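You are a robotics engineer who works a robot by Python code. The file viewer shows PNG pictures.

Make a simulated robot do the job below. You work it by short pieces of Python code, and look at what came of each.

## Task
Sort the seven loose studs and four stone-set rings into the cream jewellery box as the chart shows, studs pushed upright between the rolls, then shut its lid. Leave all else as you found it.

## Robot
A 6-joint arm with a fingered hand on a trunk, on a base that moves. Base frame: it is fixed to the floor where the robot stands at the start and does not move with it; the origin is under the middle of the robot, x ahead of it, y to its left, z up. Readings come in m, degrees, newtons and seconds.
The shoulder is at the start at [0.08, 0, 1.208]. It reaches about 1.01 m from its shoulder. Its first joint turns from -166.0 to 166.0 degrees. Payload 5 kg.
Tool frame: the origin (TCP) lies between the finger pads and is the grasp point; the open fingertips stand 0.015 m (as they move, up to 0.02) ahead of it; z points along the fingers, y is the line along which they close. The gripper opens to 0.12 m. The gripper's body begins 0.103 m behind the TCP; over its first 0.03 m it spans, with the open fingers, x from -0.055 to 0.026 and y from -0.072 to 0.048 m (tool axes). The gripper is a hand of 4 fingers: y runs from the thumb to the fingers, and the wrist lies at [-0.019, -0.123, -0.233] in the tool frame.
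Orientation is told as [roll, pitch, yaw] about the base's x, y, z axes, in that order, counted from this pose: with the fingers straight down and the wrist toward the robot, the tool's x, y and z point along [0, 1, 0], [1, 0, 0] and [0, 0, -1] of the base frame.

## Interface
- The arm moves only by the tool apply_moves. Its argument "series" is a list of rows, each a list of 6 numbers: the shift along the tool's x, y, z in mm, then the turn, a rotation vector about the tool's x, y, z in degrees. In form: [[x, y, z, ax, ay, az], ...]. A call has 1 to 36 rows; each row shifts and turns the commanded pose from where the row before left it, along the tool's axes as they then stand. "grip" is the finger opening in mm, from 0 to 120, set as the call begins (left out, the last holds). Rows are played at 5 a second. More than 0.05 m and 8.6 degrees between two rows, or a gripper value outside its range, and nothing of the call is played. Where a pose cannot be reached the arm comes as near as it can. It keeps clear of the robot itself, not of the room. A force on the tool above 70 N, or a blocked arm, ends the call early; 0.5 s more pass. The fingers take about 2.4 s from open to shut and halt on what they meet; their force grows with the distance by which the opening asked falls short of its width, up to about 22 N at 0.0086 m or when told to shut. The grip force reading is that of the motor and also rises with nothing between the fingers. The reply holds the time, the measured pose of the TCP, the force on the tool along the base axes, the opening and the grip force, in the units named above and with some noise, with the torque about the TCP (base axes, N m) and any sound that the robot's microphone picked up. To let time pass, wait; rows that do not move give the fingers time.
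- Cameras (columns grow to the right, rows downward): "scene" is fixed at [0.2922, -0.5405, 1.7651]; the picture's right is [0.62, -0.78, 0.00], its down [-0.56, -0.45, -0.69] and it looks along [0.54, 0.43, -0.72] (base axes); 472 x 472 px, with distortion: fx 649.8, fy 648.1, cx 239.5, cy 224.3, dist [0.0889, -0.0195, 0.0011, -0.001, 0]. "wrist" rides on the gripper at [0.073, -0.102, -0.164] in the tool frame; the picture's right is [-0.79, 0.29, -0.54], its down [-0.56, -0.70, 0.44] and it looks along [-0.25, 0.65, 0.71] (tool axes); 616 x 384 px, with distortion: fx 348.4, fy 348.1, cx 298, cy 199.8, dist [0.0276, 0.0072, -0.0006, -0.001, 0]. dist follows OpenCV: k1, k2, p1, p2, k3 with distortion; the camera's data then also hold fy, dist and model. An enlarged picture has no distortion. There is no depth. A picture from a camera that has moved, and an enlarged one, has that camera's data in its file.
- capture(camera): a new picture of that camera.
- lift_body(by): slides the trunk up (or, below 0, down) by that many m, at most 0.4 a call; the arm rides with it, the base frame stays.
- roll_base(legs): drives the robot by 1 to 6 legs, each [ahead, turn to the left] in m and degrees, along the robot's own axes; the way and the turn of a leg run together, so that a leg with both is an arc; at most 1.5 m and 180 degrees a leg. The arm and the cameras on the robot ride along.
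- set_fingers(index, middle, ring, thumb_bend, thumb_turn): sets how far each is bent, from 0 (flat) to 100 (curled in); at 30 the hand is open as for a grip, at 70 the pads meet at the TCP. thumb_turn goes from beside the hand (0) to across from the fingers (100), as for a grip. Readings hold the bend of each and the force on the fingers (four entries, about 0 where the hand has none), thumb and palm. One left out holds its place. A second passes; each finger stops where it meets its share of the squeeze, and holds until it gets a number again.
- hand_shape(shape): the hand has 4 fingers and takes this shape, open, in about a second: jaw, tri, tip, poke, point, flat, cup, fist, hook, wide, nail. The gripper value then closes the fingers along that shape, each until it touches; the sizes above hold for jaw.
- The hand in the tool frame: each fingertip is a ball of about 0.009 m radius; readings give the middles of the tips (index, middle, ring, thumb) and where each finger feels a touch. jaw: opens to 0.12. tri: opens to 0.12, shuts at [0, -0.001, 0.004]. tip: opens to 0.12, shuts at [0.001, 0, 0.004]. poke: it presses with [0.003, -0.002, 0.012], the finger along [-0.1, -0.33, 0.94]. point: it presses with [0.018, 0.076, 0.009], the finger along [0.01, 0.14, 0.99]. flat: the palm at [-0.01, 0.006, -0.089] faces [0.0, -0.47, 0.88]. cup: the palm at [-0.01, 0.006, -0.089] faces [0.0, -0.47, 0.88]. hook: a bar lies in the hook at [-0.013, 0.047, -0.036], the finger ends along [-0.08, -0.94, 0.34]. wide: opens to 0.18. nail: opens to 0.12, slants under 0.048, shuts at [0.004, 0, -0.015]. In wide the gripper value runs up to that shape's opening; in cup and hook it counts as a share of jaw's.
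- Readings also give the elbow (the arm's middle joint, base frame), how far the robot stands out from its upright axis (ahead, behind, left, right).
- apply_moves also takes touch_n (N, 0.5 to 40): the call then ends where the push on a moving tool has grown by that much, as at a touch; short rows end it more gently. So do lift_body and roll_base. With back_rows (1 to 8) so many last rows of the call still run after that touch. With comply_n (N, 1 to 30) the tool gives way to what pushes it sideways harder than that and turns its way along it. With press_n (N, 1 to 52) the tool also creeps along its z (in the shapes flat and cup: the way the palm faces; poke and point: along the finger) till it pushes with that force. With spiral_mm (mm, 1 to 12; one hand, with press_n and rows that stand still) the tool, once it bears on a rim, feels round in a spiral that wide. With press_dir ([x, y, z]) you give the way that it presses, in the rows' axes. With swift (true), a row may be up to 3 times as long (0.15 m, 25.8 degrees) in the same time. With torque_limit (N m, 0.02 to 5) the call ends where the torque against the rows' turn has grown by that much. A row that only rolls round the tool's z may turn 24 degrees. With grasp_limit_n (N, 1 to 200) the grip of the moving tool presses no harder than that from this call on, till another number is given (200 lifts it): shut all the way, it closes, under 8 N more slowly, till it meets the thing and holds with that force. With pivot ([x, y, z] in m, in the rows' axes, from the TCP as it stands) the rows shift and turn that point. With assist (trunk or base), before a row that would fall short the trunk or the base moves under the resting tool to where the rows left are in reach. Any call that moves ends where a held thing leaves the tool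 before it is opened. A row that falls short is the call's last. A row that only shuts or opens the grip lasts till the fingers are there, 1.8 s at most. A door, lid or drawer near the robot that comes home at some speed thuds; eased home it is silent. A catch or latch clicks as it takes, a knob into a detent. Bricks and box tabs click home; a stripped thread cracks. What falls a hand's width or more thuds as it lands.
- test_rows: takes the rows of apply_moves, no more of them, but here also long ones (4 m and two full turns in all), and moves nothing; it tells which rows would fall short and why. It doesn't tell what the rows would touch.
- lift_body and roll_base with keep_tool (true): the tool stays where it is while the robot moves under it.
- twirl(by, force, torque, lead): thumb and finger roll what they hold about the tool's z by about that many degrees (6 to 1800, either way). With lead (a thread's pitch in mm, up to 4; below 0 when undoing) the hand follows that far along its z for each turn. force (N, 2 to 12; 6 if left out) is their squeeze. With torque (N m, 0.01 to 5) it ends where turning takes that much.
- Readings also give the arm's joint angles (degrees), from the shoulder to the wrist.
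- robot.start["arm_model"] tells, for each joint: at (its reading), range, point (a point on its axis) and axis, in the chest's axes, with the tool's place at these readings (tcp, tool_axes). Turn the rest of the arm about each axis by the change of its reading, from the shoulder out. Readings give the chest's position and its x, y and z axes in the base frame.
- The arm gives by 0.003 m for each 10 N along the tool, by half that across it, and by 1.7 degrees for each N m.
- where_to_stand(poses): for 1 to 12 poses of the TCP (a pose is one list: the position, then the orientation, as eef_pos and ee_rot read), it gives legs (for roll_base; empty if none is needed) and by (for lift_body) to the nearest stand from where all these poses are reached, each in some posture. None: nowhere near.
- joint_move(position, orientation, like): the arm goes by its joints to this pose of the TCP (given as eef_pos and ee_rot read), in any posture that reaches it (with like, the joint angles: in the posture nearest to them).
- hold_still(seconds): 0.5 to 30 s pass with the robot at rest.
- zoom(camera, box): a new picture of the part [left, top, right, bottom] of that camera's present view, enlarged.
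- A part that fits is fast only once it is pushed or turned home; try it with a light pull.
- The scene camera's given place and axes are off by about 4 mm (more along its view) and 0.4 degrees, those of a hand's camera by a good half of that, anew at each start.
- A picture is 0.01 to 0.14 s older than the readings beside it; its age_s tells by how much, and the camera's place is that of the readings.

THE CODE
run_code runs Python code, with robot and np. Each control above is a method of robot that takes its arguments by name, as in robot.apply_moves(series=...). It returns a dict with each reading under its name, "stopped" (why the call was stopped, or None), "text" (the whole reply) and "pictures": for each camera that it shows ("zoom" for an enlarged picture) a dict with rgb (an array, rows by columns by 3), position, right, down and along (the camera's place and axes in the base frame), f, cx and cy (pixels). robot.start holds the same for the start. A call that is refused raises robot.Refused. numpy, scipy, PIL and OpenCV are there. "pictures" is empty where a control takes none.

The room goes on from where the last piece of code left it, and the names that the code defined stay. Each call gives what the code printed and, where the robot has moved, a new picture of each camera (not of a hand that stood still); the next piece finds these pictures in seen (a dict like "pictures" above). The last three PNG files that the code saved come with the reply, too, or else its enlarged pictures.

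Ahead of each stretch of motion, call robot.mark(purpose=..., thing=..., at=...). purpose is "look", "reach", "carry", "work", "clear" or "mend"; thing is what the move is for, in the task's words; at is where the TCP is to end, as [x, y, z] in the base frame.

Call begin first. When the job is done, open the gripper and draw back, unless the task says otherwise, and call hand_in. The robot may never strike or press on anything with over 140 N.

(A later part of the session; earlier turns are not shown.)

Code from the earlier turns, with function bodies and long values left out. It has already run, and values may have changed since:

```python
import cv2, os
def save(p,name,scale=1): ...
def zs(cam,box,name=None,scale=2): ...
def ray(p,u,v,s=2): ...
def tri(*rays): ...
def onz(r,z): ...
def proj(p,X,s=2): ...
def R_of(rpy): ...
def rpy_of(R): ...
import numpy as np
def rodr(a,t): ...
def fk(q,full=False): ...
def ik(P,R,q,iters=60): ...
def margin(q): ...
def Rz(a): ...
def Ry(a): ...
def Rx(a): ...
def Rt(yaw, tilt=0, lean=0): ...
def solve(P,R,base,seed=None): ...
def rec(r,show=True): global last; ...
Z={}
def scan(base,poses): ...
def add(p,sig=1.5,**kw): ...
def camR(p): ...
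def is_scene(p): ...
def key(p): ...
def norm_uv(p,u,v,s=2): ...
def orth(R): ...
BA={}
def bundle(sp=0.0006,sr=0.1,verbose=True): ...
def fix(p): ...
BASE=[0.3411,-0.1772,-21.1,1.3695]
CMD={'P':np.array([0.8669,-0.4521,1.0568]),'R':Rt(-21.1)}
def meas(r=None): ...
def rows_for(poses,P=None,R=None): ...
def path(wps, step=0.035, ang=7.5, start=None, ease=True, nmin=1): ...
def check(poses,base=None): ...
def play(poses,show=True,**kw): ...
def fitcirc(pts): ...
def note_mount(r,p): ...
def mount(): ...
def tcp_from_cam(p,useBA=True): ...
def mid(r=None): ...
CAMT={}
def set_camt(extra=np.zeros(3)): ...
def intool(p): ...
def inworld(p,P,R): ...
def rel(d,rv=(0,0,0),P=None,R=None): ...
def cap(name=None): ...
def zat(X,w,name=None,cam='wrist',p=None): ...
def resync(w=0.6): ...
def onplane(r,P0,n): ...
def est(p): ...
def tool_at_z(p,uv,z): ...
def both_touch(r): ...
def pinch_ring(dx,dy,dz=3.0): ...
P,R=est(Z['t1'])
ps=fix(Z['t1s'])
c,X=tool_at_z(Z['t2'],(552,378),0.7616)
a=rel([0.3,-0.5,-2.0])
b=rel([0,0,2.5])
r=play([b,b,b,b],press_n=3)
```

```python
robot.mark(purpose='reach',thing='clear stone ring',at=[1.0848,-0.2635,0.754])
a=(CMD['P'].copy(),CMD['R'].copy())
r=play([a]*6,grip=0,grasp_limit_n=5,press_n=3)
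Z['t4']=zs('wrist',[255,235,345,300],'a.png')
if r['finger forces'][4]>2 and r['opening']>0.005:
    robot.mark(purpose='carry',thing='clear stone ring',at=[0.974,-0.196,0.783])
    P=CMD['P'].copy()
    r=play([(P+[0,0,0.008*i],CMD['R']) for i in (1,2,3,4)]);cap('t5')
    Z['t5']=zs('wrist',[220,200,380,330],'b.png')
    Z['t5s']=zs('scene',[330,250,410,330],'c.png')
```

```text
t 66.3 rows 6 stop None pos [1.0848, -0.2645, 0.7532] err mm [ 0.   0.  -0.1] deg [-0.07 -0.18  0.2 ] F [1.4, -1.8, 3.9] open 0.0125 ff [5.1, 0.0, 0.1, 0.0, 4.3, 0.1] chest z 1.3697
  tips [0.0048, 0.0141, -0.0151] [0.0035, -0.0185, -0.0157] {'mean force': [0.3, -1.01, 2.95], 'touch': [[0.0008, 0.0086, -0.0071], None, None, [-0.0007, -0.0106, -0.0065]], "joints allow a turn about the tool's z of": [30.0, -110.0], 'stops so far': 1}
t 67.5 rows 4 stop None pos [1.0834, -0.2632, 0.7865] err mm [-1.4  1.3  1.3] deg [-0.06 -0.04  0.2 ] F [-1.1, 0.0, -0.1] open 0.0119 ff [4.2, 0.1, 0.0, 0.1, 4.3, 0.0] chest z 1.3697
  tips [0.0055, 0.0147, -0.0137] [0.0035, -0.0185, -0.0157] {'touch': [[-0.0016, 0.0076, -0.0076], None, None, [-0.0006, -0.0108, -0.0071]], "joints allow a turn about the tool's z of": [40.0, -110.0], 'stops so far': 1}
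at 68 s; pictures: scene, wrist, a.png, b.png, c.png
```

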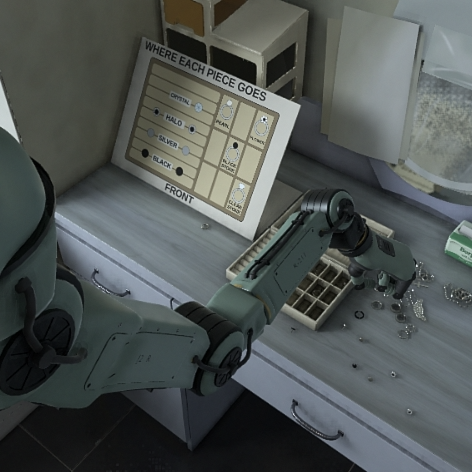

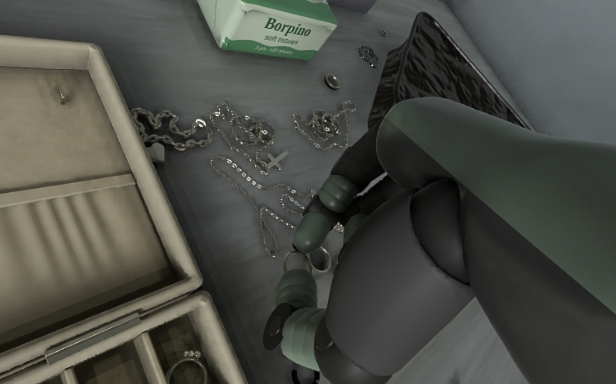

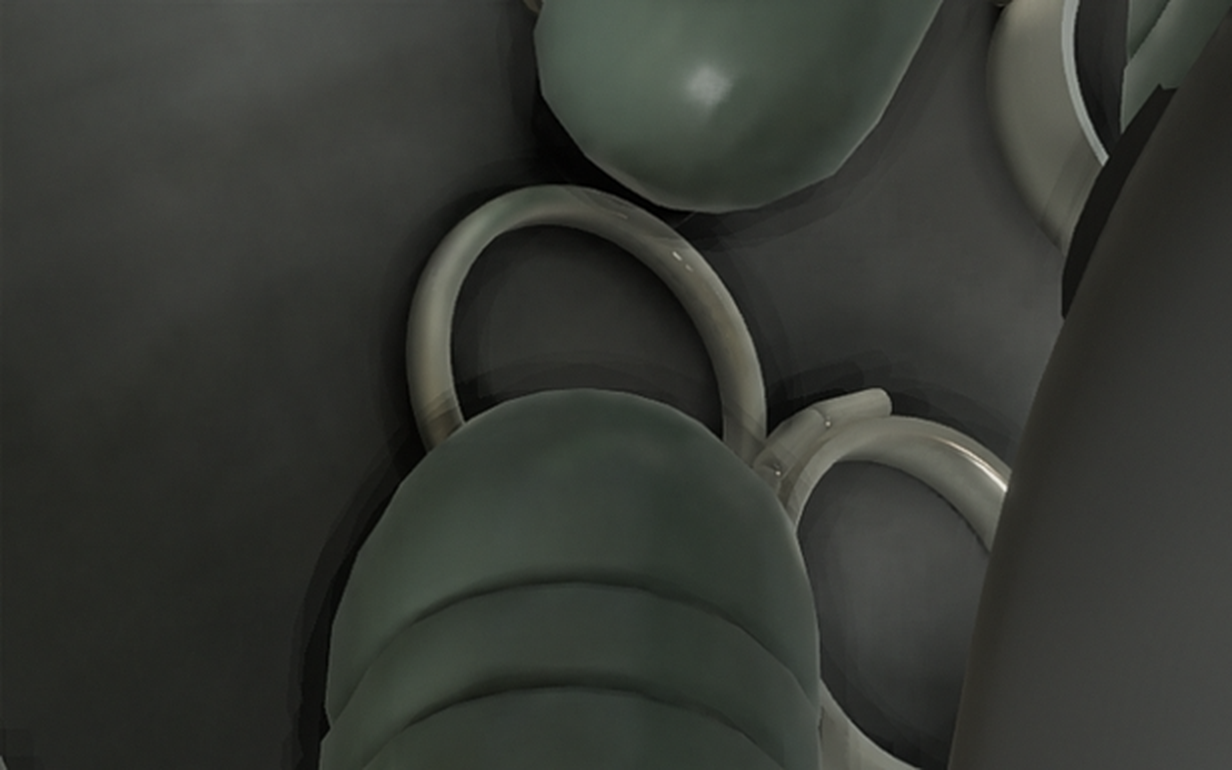

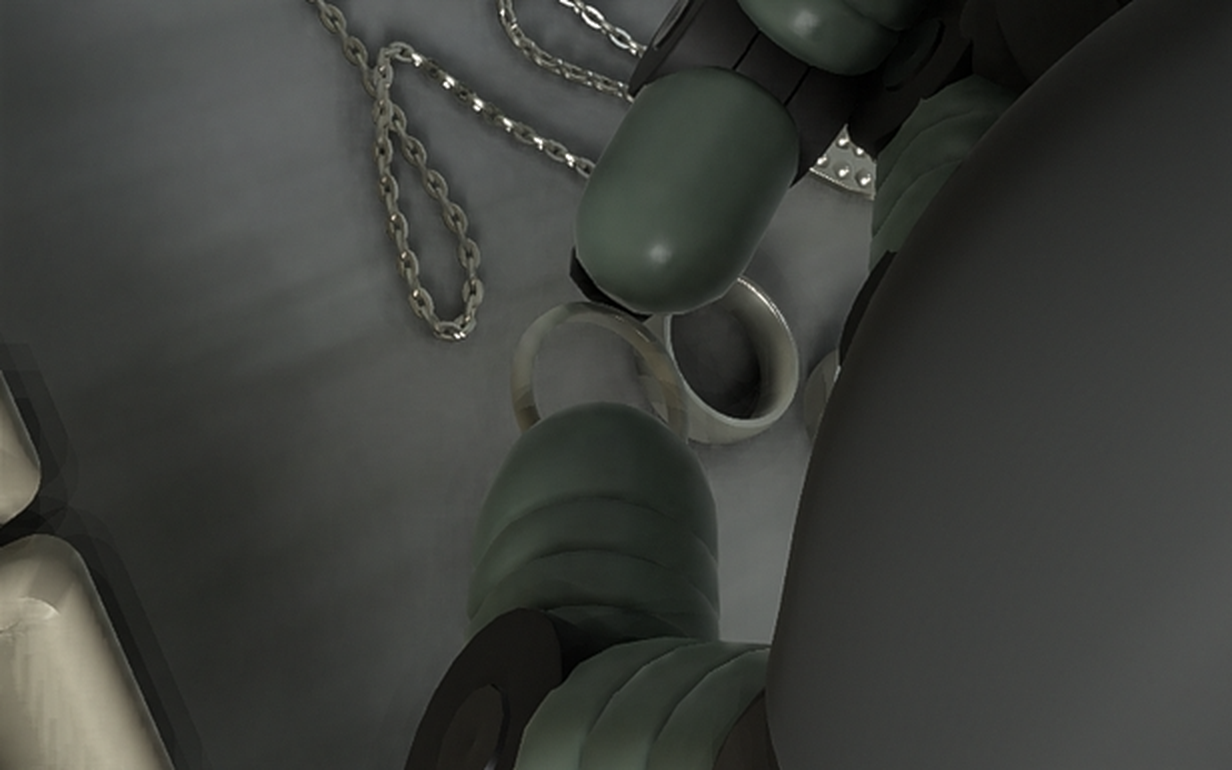

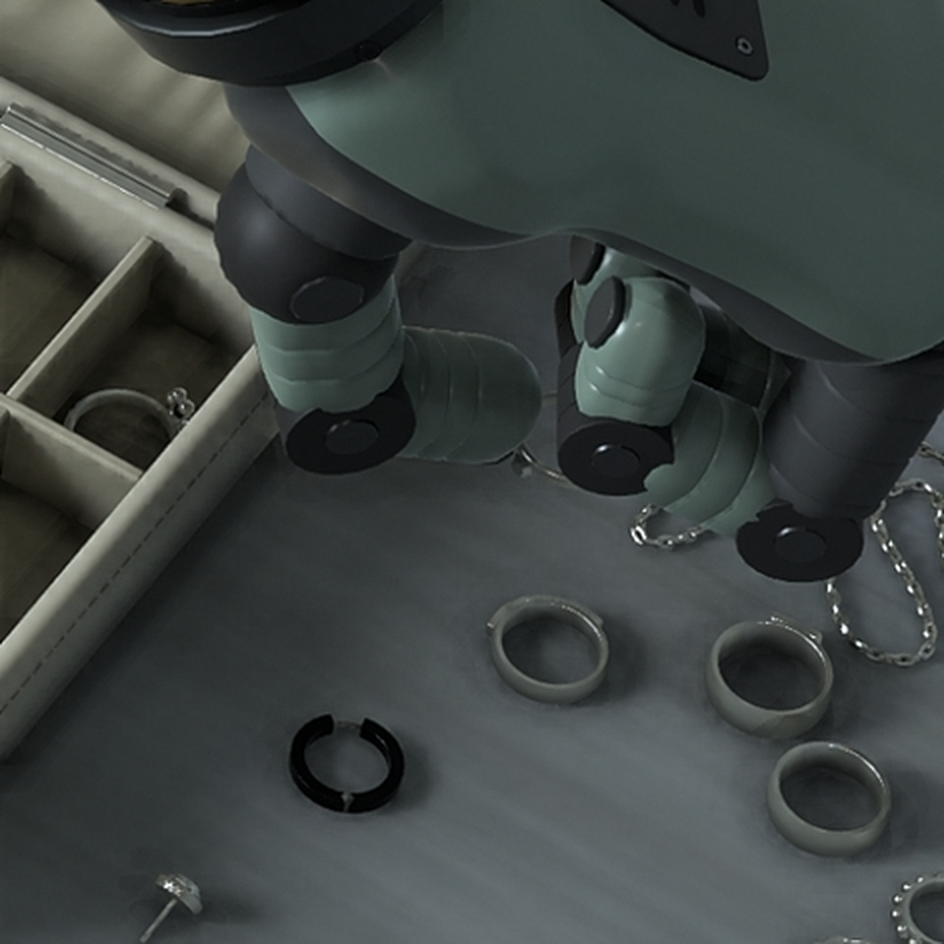

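```python
ringT=onz(ray(intool(Z['t5']),600,398),-0.007);print(ringT)
resync()
Rg=Rt(-48)
cell=np.array([0.976,-0.1945,0.7905])
tg=cell-Rg@ringT
pp=path([(np.array([1.06,-0.25,0.802]),Rt(-51)),(tg+[0.008,-0.005,0.013],Rg),(tg,Rg)],step=0.03)
print(check(pp),tg)
r=play(pp);cap('t6')
Z['t6']=zs('wrist',[220,200,380,330],'a.png')
Z['t6b']=zs('wrist',[0,0,400,384],'b.png')
Z['t6s']=zs('scene',[270,260,350,340],'c.png')
```

```text
[ 0.0016  0.0003 -0.007 ]
('margin 32, max step 7', array([-32.,  13.,  89., -31., -82.,  58.])) [ 0.9746 -0.1953  0.7835]
t 69.1 rows 6 stop None pos [0.9742, -0.1961, 0.7818] err mm [-0.4 -0.8 -1.7] deg [ 0.14 -0.01 -0.3 ] F [-0.4, 0.2, 0.2] open 0.0119 ff [4.1, 0.0, 0.2, 0.0, 4.2, 0.0] chest z 1.3697
  tips [0.0055, 0.0147, -0.0137] [0.0035, -0.0185, -0.0157] {'touch': [[-0.0008, 0.0079, -0.0073], None, None, [-0.0012, -0.0109, -0.0071]], "joints allow a turn about the tool's z of": [100.0, -180.0], 'stops so far': 1}
at 69 s; pictures: scene, wrist, a.png, b.png, c.png
```

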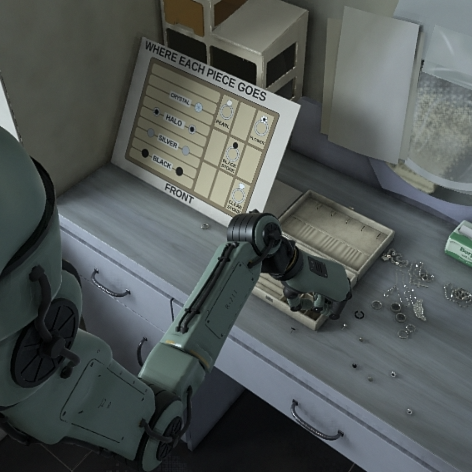

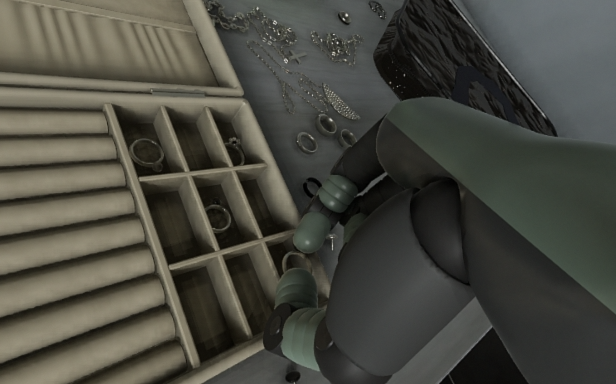

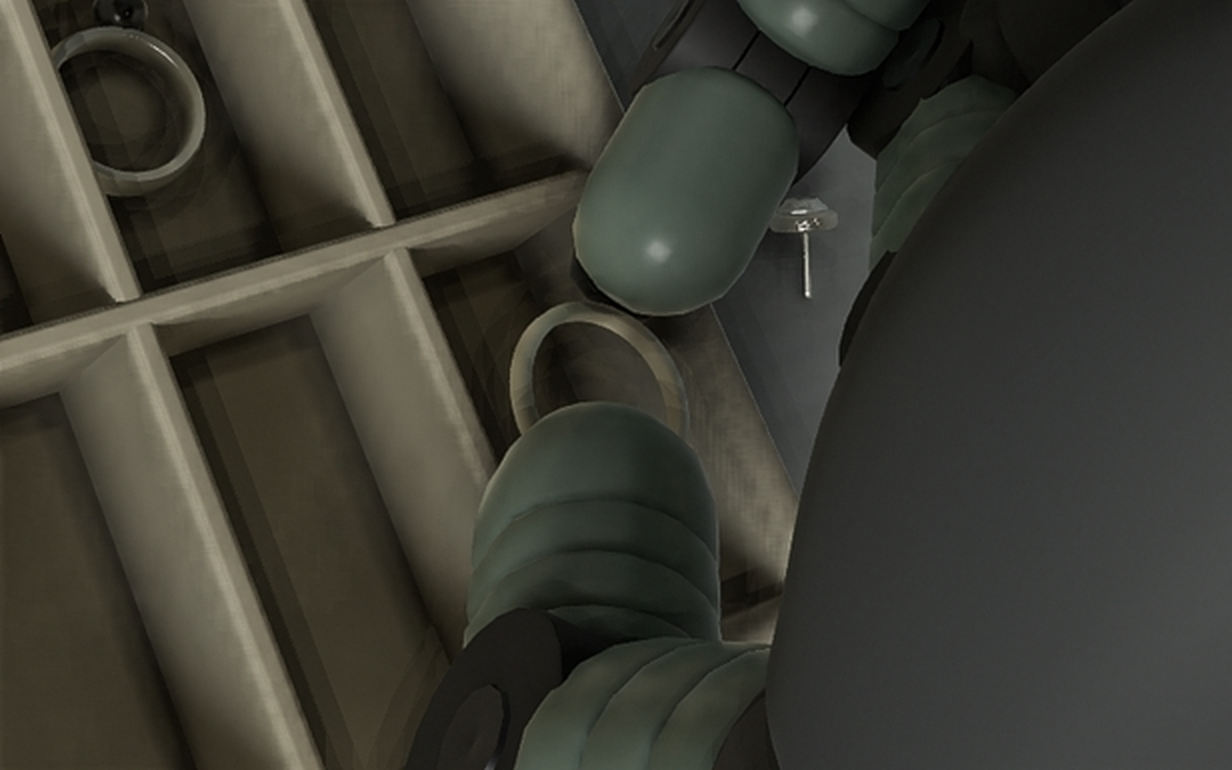

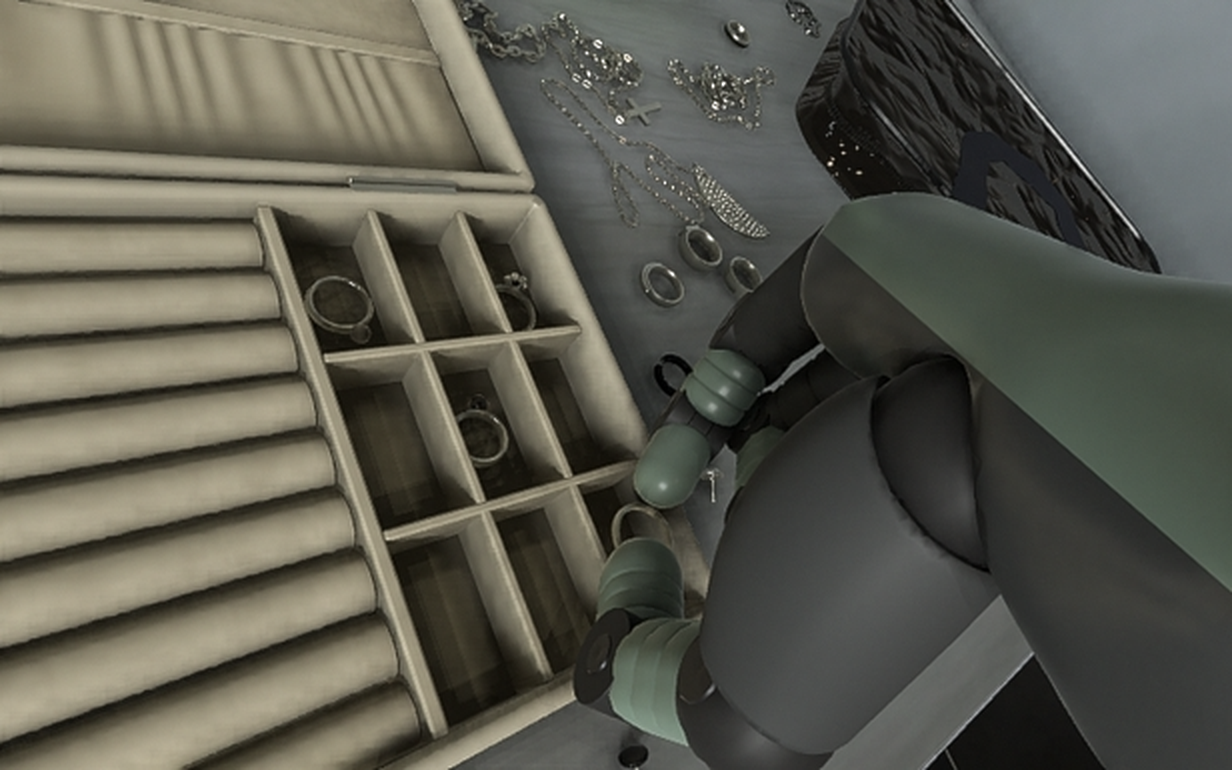

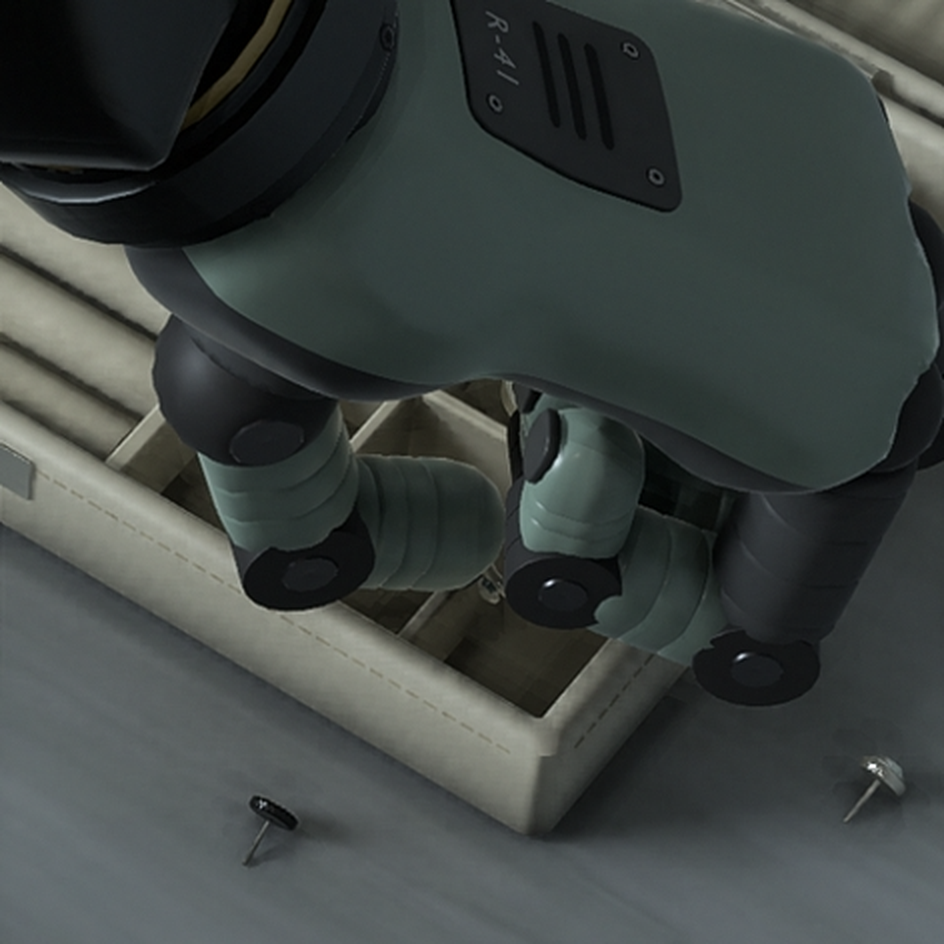

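```python
add(Z['t6b'],1.5,divback=(263,207),div1=(326,358),div2=(386,534),divfront=(441,735),x11=(422,345),x12=(514,335),x21=(481,505),x22=(573,478),cross=(635,111),wingtip=(768,235),plate=(662,284))
add(Z['t6'],3,x21=(138,312),x22=(394,237),cr=(804,218),crt=(808,297))
bundle(verbose=False);set_camt();print(CAMT['t'])
Pc,Rc=tcp_from_cam(Z['t6']);ringT=onz(ray(intool(Z['t6']),599,398),-0.007)
print('ring',Pc+Rc@ringT,'div',onz(ray(fix(Z['t6']),485,440),0.783),'wall end',onz(ray(fix(Z['t6']),586,175),0.783))
```

```text
mount [ 1.26  1.72  0.93 -0.08 -0.08 -0.01] +- [0.56 0.58 0.55 0.08 0.08 0.07]
scene [ 2.05 -4.47  4.86  0.65  0.35  0.05] +- [3.63 3.56 1.86 0.15 0.16 0.11]
rms 0.488993201339658
[ 0.0713 -0.1009 -0.1642]
ring [ 0.9763 -0.1925  0.7873] div [ 0.9767 -0.1816  0.783 ] wall end [ 0.9985 -0.2056  0.783 ]
at 69 s; pictures: none, as the robot has not moved
```

```python
Z['t6_g']=zs('wrist',[0,240,230,384],'b.png')
Z['t6_g2']=zs('wrist',[0,95,230,240],'c.png')
robot.mark(purpose='clear',thing='clear stone ring',at=[0.974,-0.197,0.782])
a=(CMD['P']+[0,-0.0013,0.0005],CMD['R'])
r=play([a,a,a],grip=22)
Z['t7']=zs('wrist',[220,200,380,330],'a.png')
```

```text
t 70.2 rows 3 stop None pos [0.9744, -0.196, 0.7815] err mm [-0.2  0.6 -2.5] deg [ 0.22  0.06 -0.3 ] F [0.1, -0.6, -1.0] open 0.022 ff [0.1, 0.1, 0.0, 0.1, 0.1, 0.1] chest z 1.3697
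  tips [0.0033, 0.0204, -0.0138] [0.003, -0.021, -0.0163] {'mean force': [0.34, 0.09, -0.09], "joints allow a turn about the tool's z of": [100.0, -180.0], 'stops so far': 1}
at 70 s; pictures: scene, wrist, b.png, c.png, a.png
```

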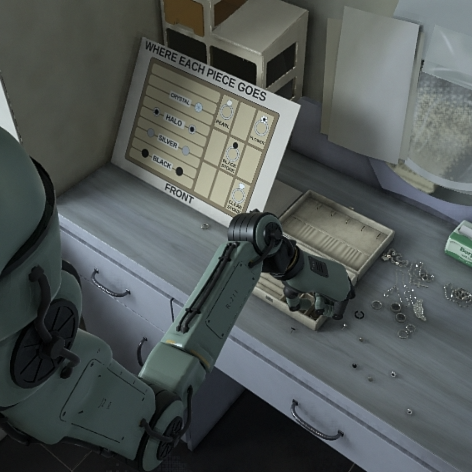

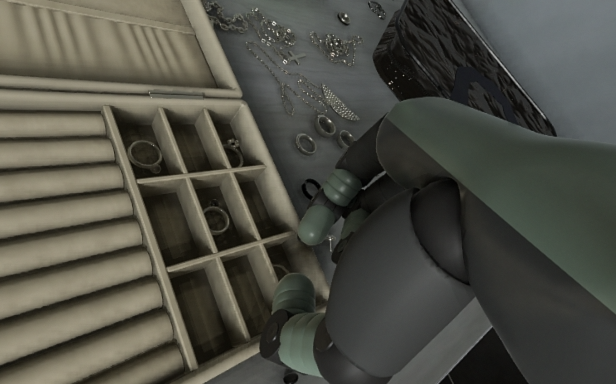

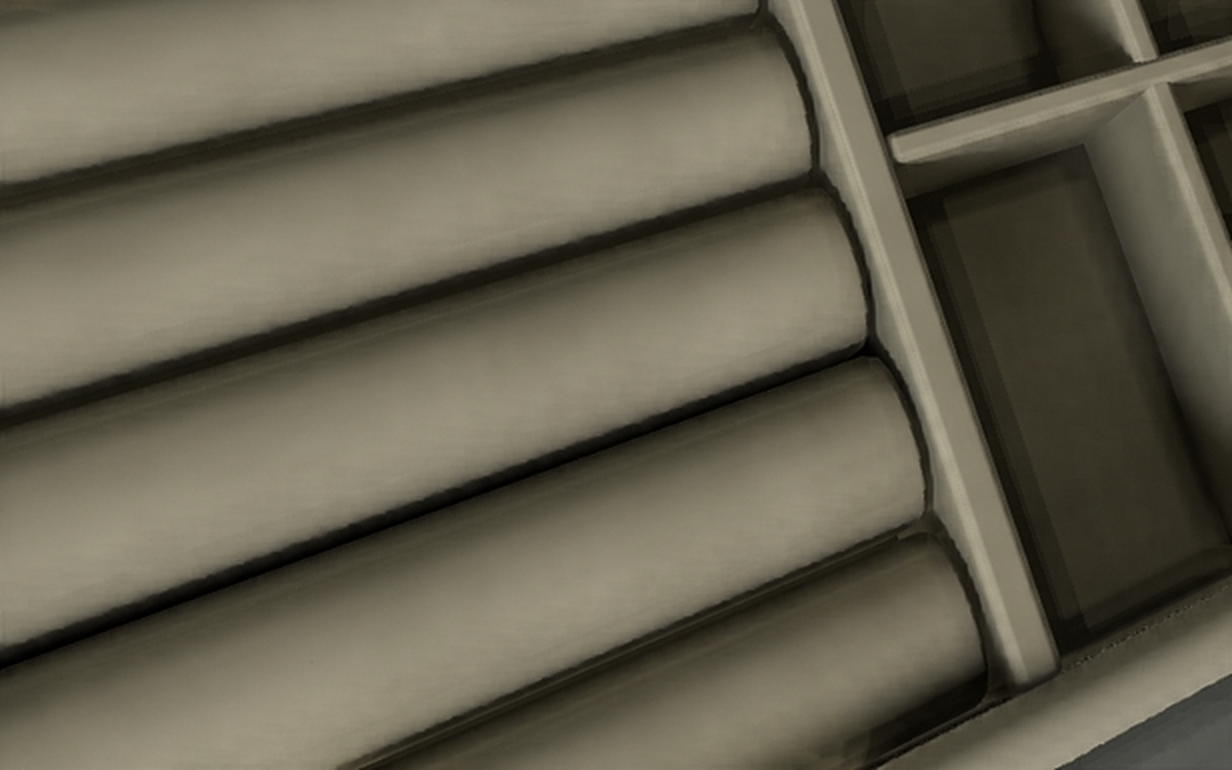

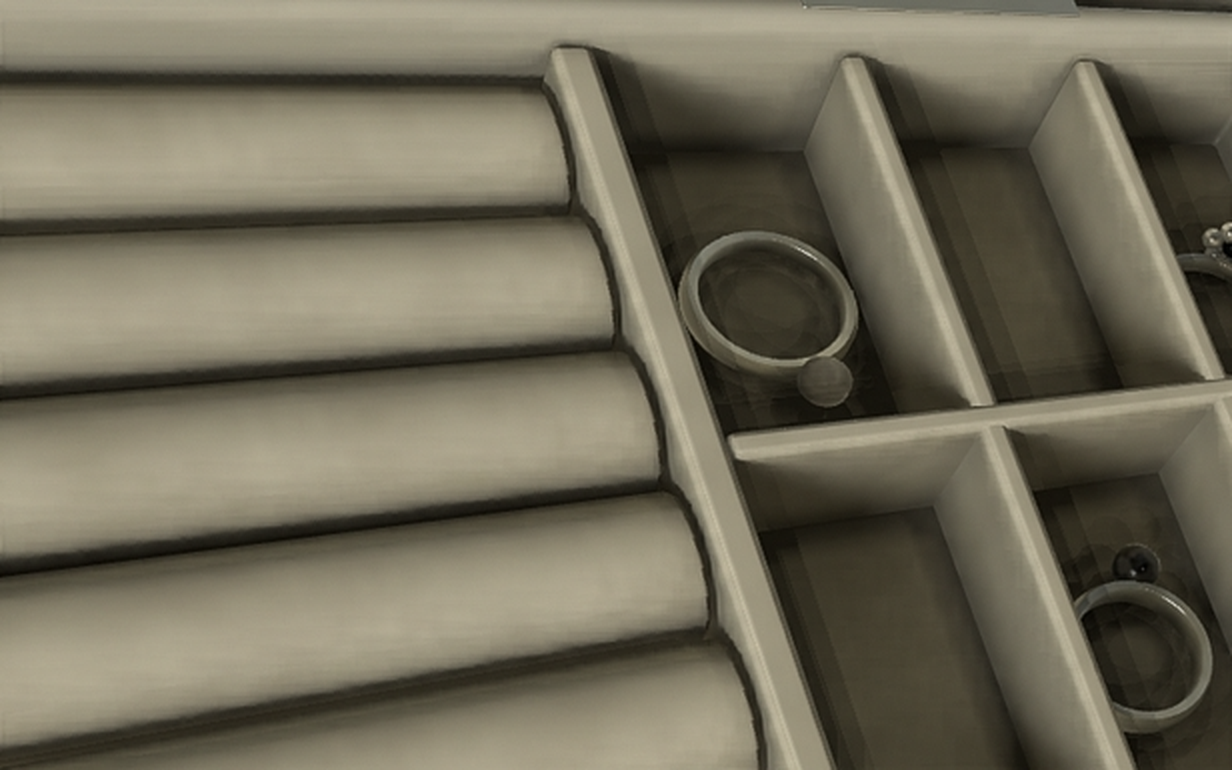

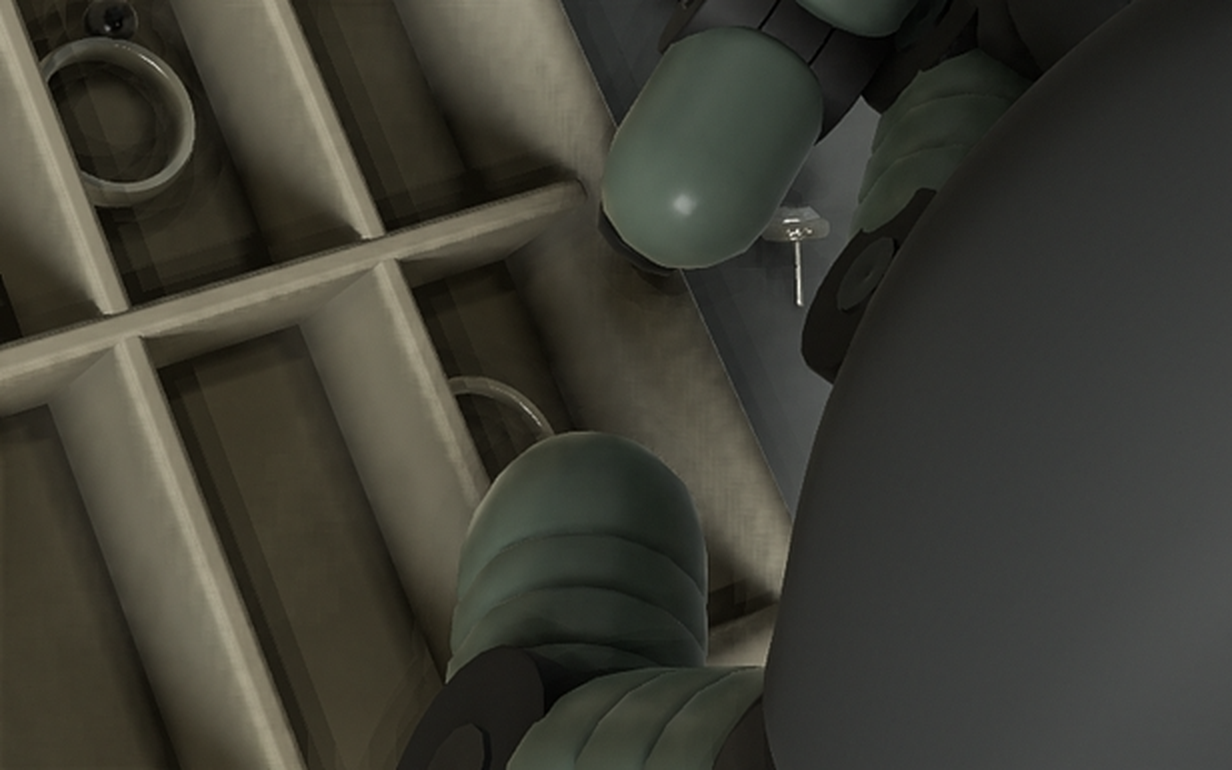

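```python
p=fix(Z['p4_g2'])
prof=[(166,185),(178,167),(200,158),(235,155),(275,162),(315,181),(345,202),(360,222),(372,262),(378,243),(397,226),(440,219),(480,227),(520,245),(550,268),(561,292),(570,305),(590,285),(633,276),(675,284),(710,302),(731,325)]
print(np.array([onplane(ray(p,*uv),[0,-0.0068,0],[0,1,0]) for uv in prof])[:,[0,2]].T*1000)
for z in (0.773,0.776,0.779):
    print(z)
    p=fix(Z['p4_g']);print(' p4 g1',onz(ray(p,446,600),z)[:2],onz(ray(p,458,20),z)[:2],'g2',onz(ray(p,818,600),z)[:2],onz(ray(p,808,20),z)[:2],'g3',onz(ray(p,1152,600),z)[:2])
    p=fix(Z['p4_g2']);print(' p4 left g1',onz(ray(p,368,330),z)[:2],'g2',onz(ray(p,570,350),z)[:2])
    p=fix(Z['t6_g']);print(' t6 g1',onz(ray(p,880,543),z)[:2],onz(ray(p,400,749),z)[:2],'g2',onz(ray(p,820,366),z)[:2],onz(ray(p,10,660),z)[:2],'g3',onz(ray(p,780,190),z)[:2],onz(ray(p,10,417),z)[:2])
# chart rectification
ch=zs('scene',[130,55,220,185])
Hm=cv2.getPerspectiveTransform(np.float32([(321,56),(807,272),(597,996),(133,735)]),np.float32([(0,0),(1,0),(1,9),(0,9)]))
print(cv2.perspectiveTransform(np.float32([[(642,379),(338,411),(595,538),(296,563),(548,692),(254,711),(502,844)]]),Hm))
for k in ['divfront','div2','div1','divback','FLtop_in','BLtop_in','x21','x11','x22','x12']: print(k,BA['X'][k])
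```

```text
[[951.1714 951.8518 953.2506 955.5598 958.3109 961.2333 963.556  964.8627 966.2595 966.4262 967.544  970.5136 973.5307 976.7846 979.4741 980.8115
  981.7842 982.8713 985.956  989.4009 992.6294 994.9621]
 [775.9477 778.2684 779.9341 781.3868 781.9573 781.255  779.9818 778.2816 774.1579 776.533  779.0872 781.3291 781.8169 781.1894 779.619  777.2116
  775.9897 779.0628 781.6461 782.2326 781.3965 779.4191]]
0.773
 p4 g1 [ 0.9678 -0.1186] [ 0.9674 -0.0886] g2 [ 0.9832 -0.1184] [ 0.9829 -0.0867] g3 [ 0.9987 -0.1183]
 p4 left g1 [ 0.9663 -0.0137] g2 [ 0.9823 -0.0093]
 t6 g1 [ 0.967 -0.12 ] [ 0.9667 -0.0851] g2 [ 0.9826 -0.1196] [ 0.9819 -0.0658] g3 [ 0.9983 -0.1207] [ 0.9977 -0.0681]
0.776
 p4 g1 [ 0.9675 -0.1196] [ 0.9671 -0.0902] g2 [ 0.9826 -0.1195] [ 0.9824 -0.0883] g3 [ 0.9979 -0.1194]
 p4 left g1 [ 0.966  -0.0167] g2 [ 0.9818 -0.0123]
 t6 g1 [ 0.9669 -0.1192] [ 0.9666 -0.0849] g2 [ 0.9822 -0.1187] [ 0.9815 -0.0658] g3 [ 0.9976 -0.1198] [ 0.9971 -0.0681]
0.779
 p4 g1 [ 0.9672 -0.1207] [ 0.9668 -0.0918] g2 [ 0.982  -0.1206] [ 0.9818 -0.0899] g3 [ 0.997  -0.1204]
 p4 left g1 [ 0.9657 -0.0196] g2 [ 0.9812 -0.0153]
 t6 g1 [ 0.9668 -0.1183] [ 0.9665 -0.0846] g2 [ 0.9818 -0.1179] [ 0.9811 -0.0659] g3 [ 0.997 -0.119] [ 0.9964 -0.0682]
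[[[0.7677 1.9918]
  [0.2249 4.0017]
  [0.7652 3.9949]
  [0.2259 5.989 ]
  [0.7602 5.959 ]
  [0.2247 7.9449]
  [0.7559 7.9114]]]
divfront [ 0.9526 -0.1254  0.7836]
div2 [ 0.9973 -0.1278  0.7825]
div1 [ 1.0442 -0.1274  0.7824]
divback [ 1.0891 -0.1238  0.7826]
FLtop_in [ 0.9504 -0.0051  0.7858]
BLtop_in [ 1.0891 -0.0035  0.7865]
x21 [ 0.9975 -0.1532  0.7826]
x11 [ 1.0445 -0.1526  0.7826]
x22 [ 0.9977 -0.1808  0.7829]
x12 [ 1.0446 -0.1805  0.7831]
at 70 s; pictures: 182_zoom.png
```

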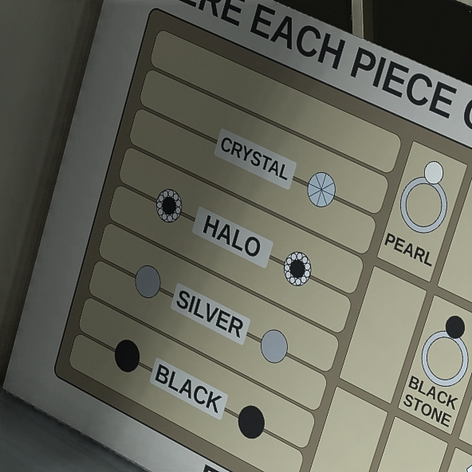

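```python
ps=fix(robot.start['pictures']['scene'])
CT=onplane(ray(ps,300.5,106,1),[0,0.017,0],[0,1,0]);CB=BA['X']['chartcorner'].copy();print(CT,CB)
def groove(k,y): return 0.9672+0.0153*(k-1)-0.0113*(y+0.12)
TG={'g1L':(1,-0.033),'g1R':(1,-0.095),'g3L':(3,-0.0327),'g3R':(3,-0.0947),'g5L':(5,-0.0323),'g5R':(5,-0.0943),'g7R':(7,-0.094)}
def chart_dist(X):
    u=(CT-CB);L=np.linalg.norm(u);u/=L
    s=np.clip((X-CB)@u,0,L);q=CB+s*u;q[1]=np.clip(X[1],0.017,0.38);return np.linalg.norm(X-q)
HS=[((0.073,-0.102,-0.164),0.035),((-0.019,-0.123,-0.233),0.055),((-0.015,-0.06,-0.17),0.05),((0.01,0.03,-0.09),0.022),((-0.04,0.03,-0.09),0.022),((-0.015,-0.01,-0.125),0.045),((0.005,0.045,-0.045),0.013),((0,-0.05,-0.06),0.016),((-0.036,0.035,-0.04),0.012)]
def clear_chart(P,R): return min(chart_dist(P+R@np.array(c))-r for c,r in HS)
for nm,(k,y) in TG.items():
    P=np.array([groove(k,y),y,0.793]);s=nm+' '
    for yw in (-90,-60,-30,0,30,60,90):
        R=Rt(yw,-35);q=solve(P,R,BASE)
        s+=' | %d: m%s c%d'%(yw,'--' if q is None else int(margin(q)),clear_chart(P,R)*1e3)
    print(s)
for k in ['s1','b2','s2','h1','h2','b1','cr']:
    H=BA['X'][k];T=BA['X'][k+'t'];d=T-H;az=np.degrees(np.arctan2(d[1],d[0]))
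    print(k,H,'az %.1f len %.1f dip %.1f'%(az,np.linalg.norm(d)*1e3,np.degrees(np.arcsin(-d[2]/np.linalg.norm(d)))),[(t,None if solve(H+[0,0,0.008],Rt(az-90,t),BASE) is None else int(margin(solve(H+[0,0,0.008],Rt(az-90,t),BASE)))) for t in (0,10,20,33)])
```

```text
[1.2011 0.017  1.0277] [1.0566 0.0171 0.7628]
g1L  | -90: m-- c-31 | -60: m-- c30 | -30: m19 c56 | 0: m35 c60 | 30: m53 c75 | 60: m49 c89 | 90: m48 c102
g1R  | -90: m-- c-24 | -60: m-- c30 | -30: m20 c85 | 0: m37 c90 | 30: m50 c95 | 60: m47 c113 | 90: m43 c124
g3L  | -90: m-- c-11 | -60: m-- c4 | -30: m24 c30 | 0: m37 c34 | 30: m55 c49 | 60: m54 c63 | 90: m49 c75
g3R  | -90: m-- c-8 | -60: m-- c3 | -30: m24 c67 | 0: m40 c67 | 30: m55 c75 | 60: m52 c90 | 90: m44 c103
g5L  | -90: m-- c-21 | -60: m-- c-22 | -30: m-- c4 | 0: m41 c12 | 30: m58 c22 | 60: m60 c38 | 90: m50 c49
g5R  | -90: m-- c-22 | -60: m-- c-23 | -30: m29 c47 | 0: m42 c46 | 30: m59 c58 | 60: m57 c69 | 90: m45 c84
g7R  | -90: m-- c-49 | -60: m-- c-19 | -30: m-- c27 | 0: m46 c32 | 30: m62 c43 | 60: m63 c52 | 90: m47 c70
s1 [ 0.983  -0.289   0.7645] az 9.5 len 9.1 dip 22.0 [(0, 23), (10, 30), (20, 38), (33, 51)]
b2 [ 0.9274 -0.3078  0.7644] az -12.7 len 9.5 dip 22.8 [(0, 10), (10, 16), (20, 23), (33, 33)]
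s2 [ 0.9216 -0.3434  0.7643] az 16.9 len 9.0 dip 20.1 [(0, 27), (10, 35), (20, 45), (33, 45)]
h1 [ 0.9547 -0.3698  0.7642] az -3.9 len 9.4 dip 20.0 [(0, 20), (10, 26), (20, 34), (33, 47)]
h2 [ 0.9084 -0.4249  0.7643] az 7.4 len 9.5 dip 21.3 [(0, 28), (10, 35), (20, 45), (33, 47)]
b1 [ 0.9247 -0.1778  0.7645] az -171.5 len 9.3 dip 18.6 [(0, 11), (10, 8), (20, 10), (33, None)]
cr [ 0.9906 -0.25    0.7649] az 172.8 len 9.9 dip 23.5 [(0, 21), (10, 23), (20, None), (33, None)]
at 70 s; pictures: none, as the robot has not moved
```

```python
resync()
def studinfo(k):
    H=BA['X'][k].copy();T=BA['X'][k+'t'];d=T-H;az=np.degrees(np.arctan2(d[1],d[0]));return H,az
H,az=studinfo('s1')
T1=33
Rg=Rt(az-90,T1)
P=CMD['P']
hov=H+[0,0,0.005]-Rg[:,2]*0.065
pp=path([(P+[-0.003,-0.008,0.024],Rt(-52,3)),(hov,Rg)],step=0.03)
print(check(pp),hov)
robot.mark(purpose='reach',thing='silver stud',at=[round(float(v),4) for v in H+[0,0,0.008]])
r=play(pp)
r=rec(robot.hand_shape(shape='tip'));print(r['fingertips'],r['bend'])
pp=path([(H+[0,0,0.005]-Rg[:,2]*0.028,Rg)],step=0.005)
print(len(pp))
r=play(pp,grip=18,grasp_limit_n=200);print(r['fingertips'],r['bend']);cap('s1a')
Z['s1a']=zs('wrist',[200,200,360,330],'a.png')
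Z['s1as']=zat(H+[-0.01,0,0.03],90,'b.png',cam='scene')
```

```text
('margin 30, max step 7', array([-22.,  -1., 105., -34., -71.,  95.])) [ 0.9481 -0.2948  0.824 ]
t 72.1 rows 7 stop None pos [0.9489, -0.295, 0.8227] err mm [ 0.8 -0.2 -1.3] deg [-0.1  -0.02 -0.12] F [-0.4, -0.4, -0.5] open 0.0225 ff [0.0, 0.0, 0.0, 0.0, 0.0, 0.0] chest z 1.3697
  tips [0.0033, 0.0204, -0.0138] [0.0031, -0.0213, -0.0159] {"joints allow a turn about the tool's z of": [100.0, -50.0], 'stops so far': 1}
t 73.0 stop None pos [0.9491, -0.295, 0.8225] rot [33.0, 0.0, -80.5] F [-0.4, 0.4, 0.5] open 0.107 ff [0.0, 0.0, 0.0, 0.0, 0.2, 0.0]
[[0.0009, 0.0676, 0.0033], [-0.0116, -0.0035, -0.0563], [-0.0327, -0.0082, -0.066], [0.0011, -0.0655, 0.003]] [31.0, 93.0, 95.0, 34.0, 98.0]
8
t 75.3 rows 8 stop None pos [0.9675, -0.2891, 0.7948] err mm [-0.5  2.4  1.8] deg [-0.1  -0.02 -0.02] F [0.5, -0.4, 0.6] open 0.0197 ff [0.0, 0.0, 0.0, 0.0, 0.0, 0.0] chest z 1.3697
  tips [0.0022, 0.0135, 0.0038] [0.0003, -0.0191, 0.0029] {"joints allow a turn about the tool's z of": [100.0, -50.0], 'stops so far': 1}
[[0.0022, 0.0135, 0.0038], [-0.0111, -0.0044, -0.0555], [-0.0339, -0.0091, -0.0664], [0.0003, -0.0191, 0.0029]] [67.0, 93.0, 95.0, 62.0, 100.0]
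at 75 s; pictures: scene, wrist, a.png, b.png
```

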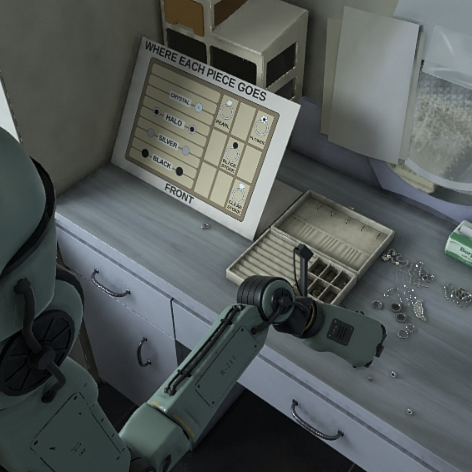

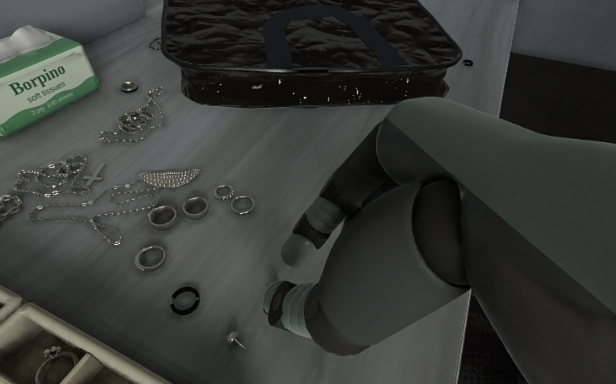

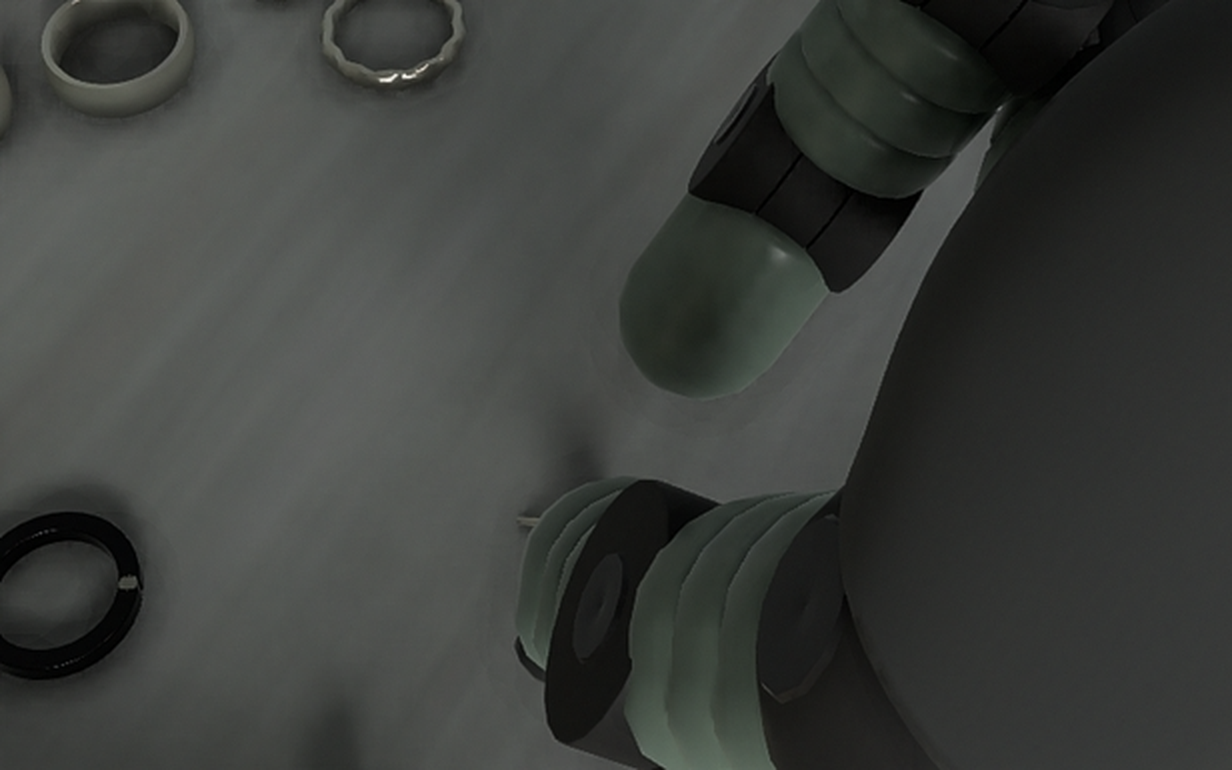

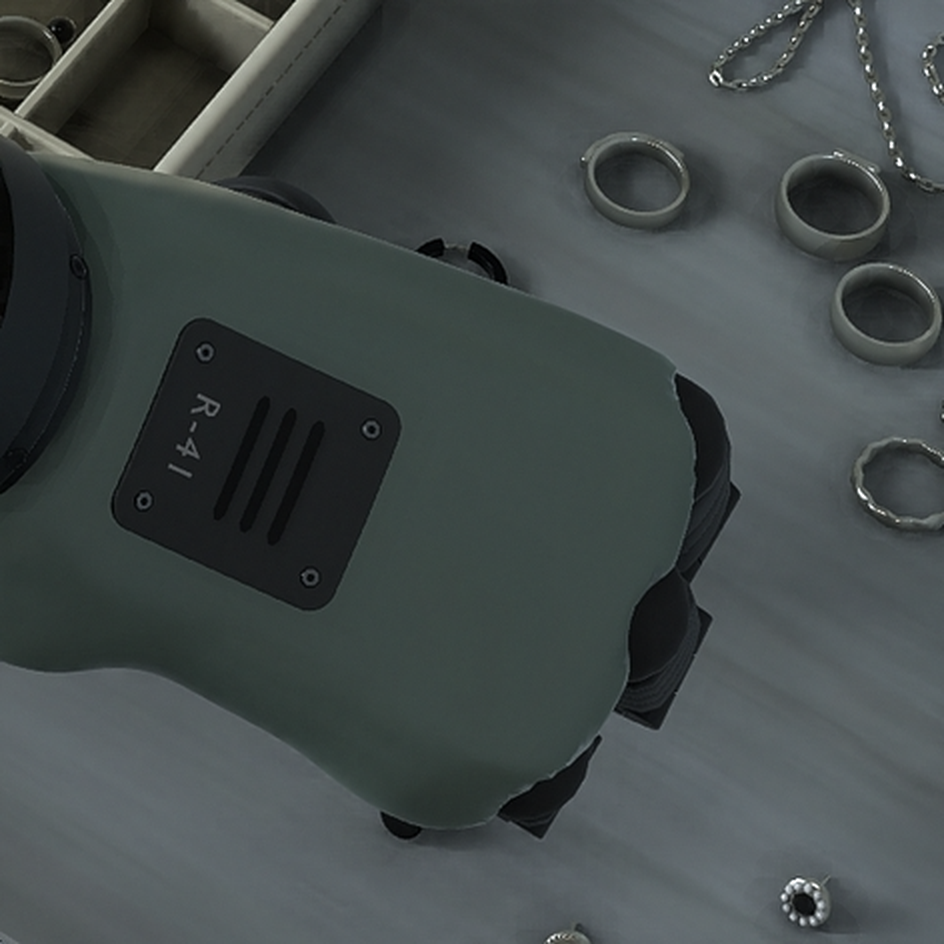

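```python
p=fix(Z['c2_b1']);Hb=BA['X']['b1'];dist=(Hb-p['position'])@p['along'];print('mm/px',dist/p['f']/2*1e3)
add(Z['c2_b1'],6,b1t=(343,441))
T=BA['X']['b1t']
for nm,uv in [('tip',(343,441)),('post@head',(583,380)),('rim top',(660,236)),('rim bot',(655,488)),('face mid',(688,360))]:
    print(nm,onplane(ray(p,*uv),Hb,[0,0,1]) , onplane(ray(p,*uv),Hb,np.cross(Hb-T,[0,0,1])))
p=fix(Z['c1_a'])
for nm,uv in [('tip',(191,148)),('post@head',(276,130)),('rim a',(277,86)),('rim b',(302,167))]:
    print(nm,onplane(ray(p,*uv),Hb,[0,0,1]) , onplane(ray(p,*uv),Hb,np.cross(Hb-T,[0,0,1])))
p=fix(Z['a2_st'])
print('b2 dia',np.linalg.norm(onz(ray(p,260,345),0.7645)-onz(ray(p,399,368),0.7645)),'s2 dia',np.linalg.norm(onz(ray(p,807,522),0.7645)-onz(ray(p,943,486),0.7645)))
p=fix(Z['a2_pearl']);print('h1 dia',np.linalg.norm(onz(ray(p,158,405),0.7645)-onz(ray(p,267,403),0.7645)))
p=fix(Z['t6']);print('cr dia',np.linalg.norm(onz(ray(p,770,222),0.7645)-onz(ray(p,838,218),0.7645)))
p=intool(Z['s1a'])
c,rad=fitcirc([(620,310),(628,357),(660,390),(700,399),(740,390),(630,272)]);print(c,rad,proj(p,last['fingertips'][0]),proj(p,last['fingertips'][3]))
o,d=ray(p,*c);f0=np.array(last['fingertips'][0]);print('index on ray',o+d*((f0-o)@d),'radius',rad/p['f']/2*((f0-o)@p['along']))
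c,X=tool_at_z(Z['s1a'],(517,520),0.761);print('post tip',c,X,BA['X']['s1t'])
c,X=tool_at_z(Z['s1a'],(58,595),0.762);print('hoop',c,X,BA['X']['hoop'])
```

```text
mm/px 0.03475189175349608
tip [ 0.9159 -0.1796  0.7645] [ 0.916  -0.1791  0.7619]
post@head [ 0.9227 -0.1786  0.7645] [ 0.9229 -0.1781  0.7616]
rim top [ 0.9249 -0.174   0.7645] [ 0.923  -0.1781  0.7852]
rim bot [ 0.9249 -0.1825  0.7645] [ 0.9281 -0.1773  0.7299]
face mid [ 0.9258 -0.1784  0.7645] [ 0.9263 -0.1776  0.7601]
tip [ 0.9153 -0.1812  0.7645] [ 0.916  -0.1792  0.7617]
post@head [ 0.9234 -0.1784  0.7645] [ 0.9235 -0.178   0.7641]
rim a [ 0.9243 -0.1729  0.7645] [ 0.9224 -0.1782  0.7716]
rim b [ 0.9252 -0.1827  0.7645] [ 0.9272 -0.1775  0.7571]
b2 dia 0.00849546495590527 s2 dia 0.008510006833205772
h1 dia 0.008379972000161653
cr dia 0.011181055791628827
[700.9792 316.762 ] 82.94945584005595 [690.7335 317.769 ] [606.3168 608.5892]
index on ray [0.0014 0.0139 0.0032] radius 0.008508105648589075
post tip [-0.0012  0.0021  0.039 ] [ 0.9885 -0.2877  0.761 ] [ 0.9913 -0.2876  0.7611]
hoop [ 0.0359 -0.0216  0.0618] [ 1.0276 -0.2571  0.762 ] [ 1.0313 -0.2564  0.7618]
at 75 s; pictures: none, as the robot has not moved
```

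```python
Z['s1a_l']=zs('wrist',[60,150,280,287],'a.png')
Z['s1a_l2']=zs('wrist',[120,260,320,384],'b.png')
```

```text
at 75 s; pictures: a.png, b.png
```

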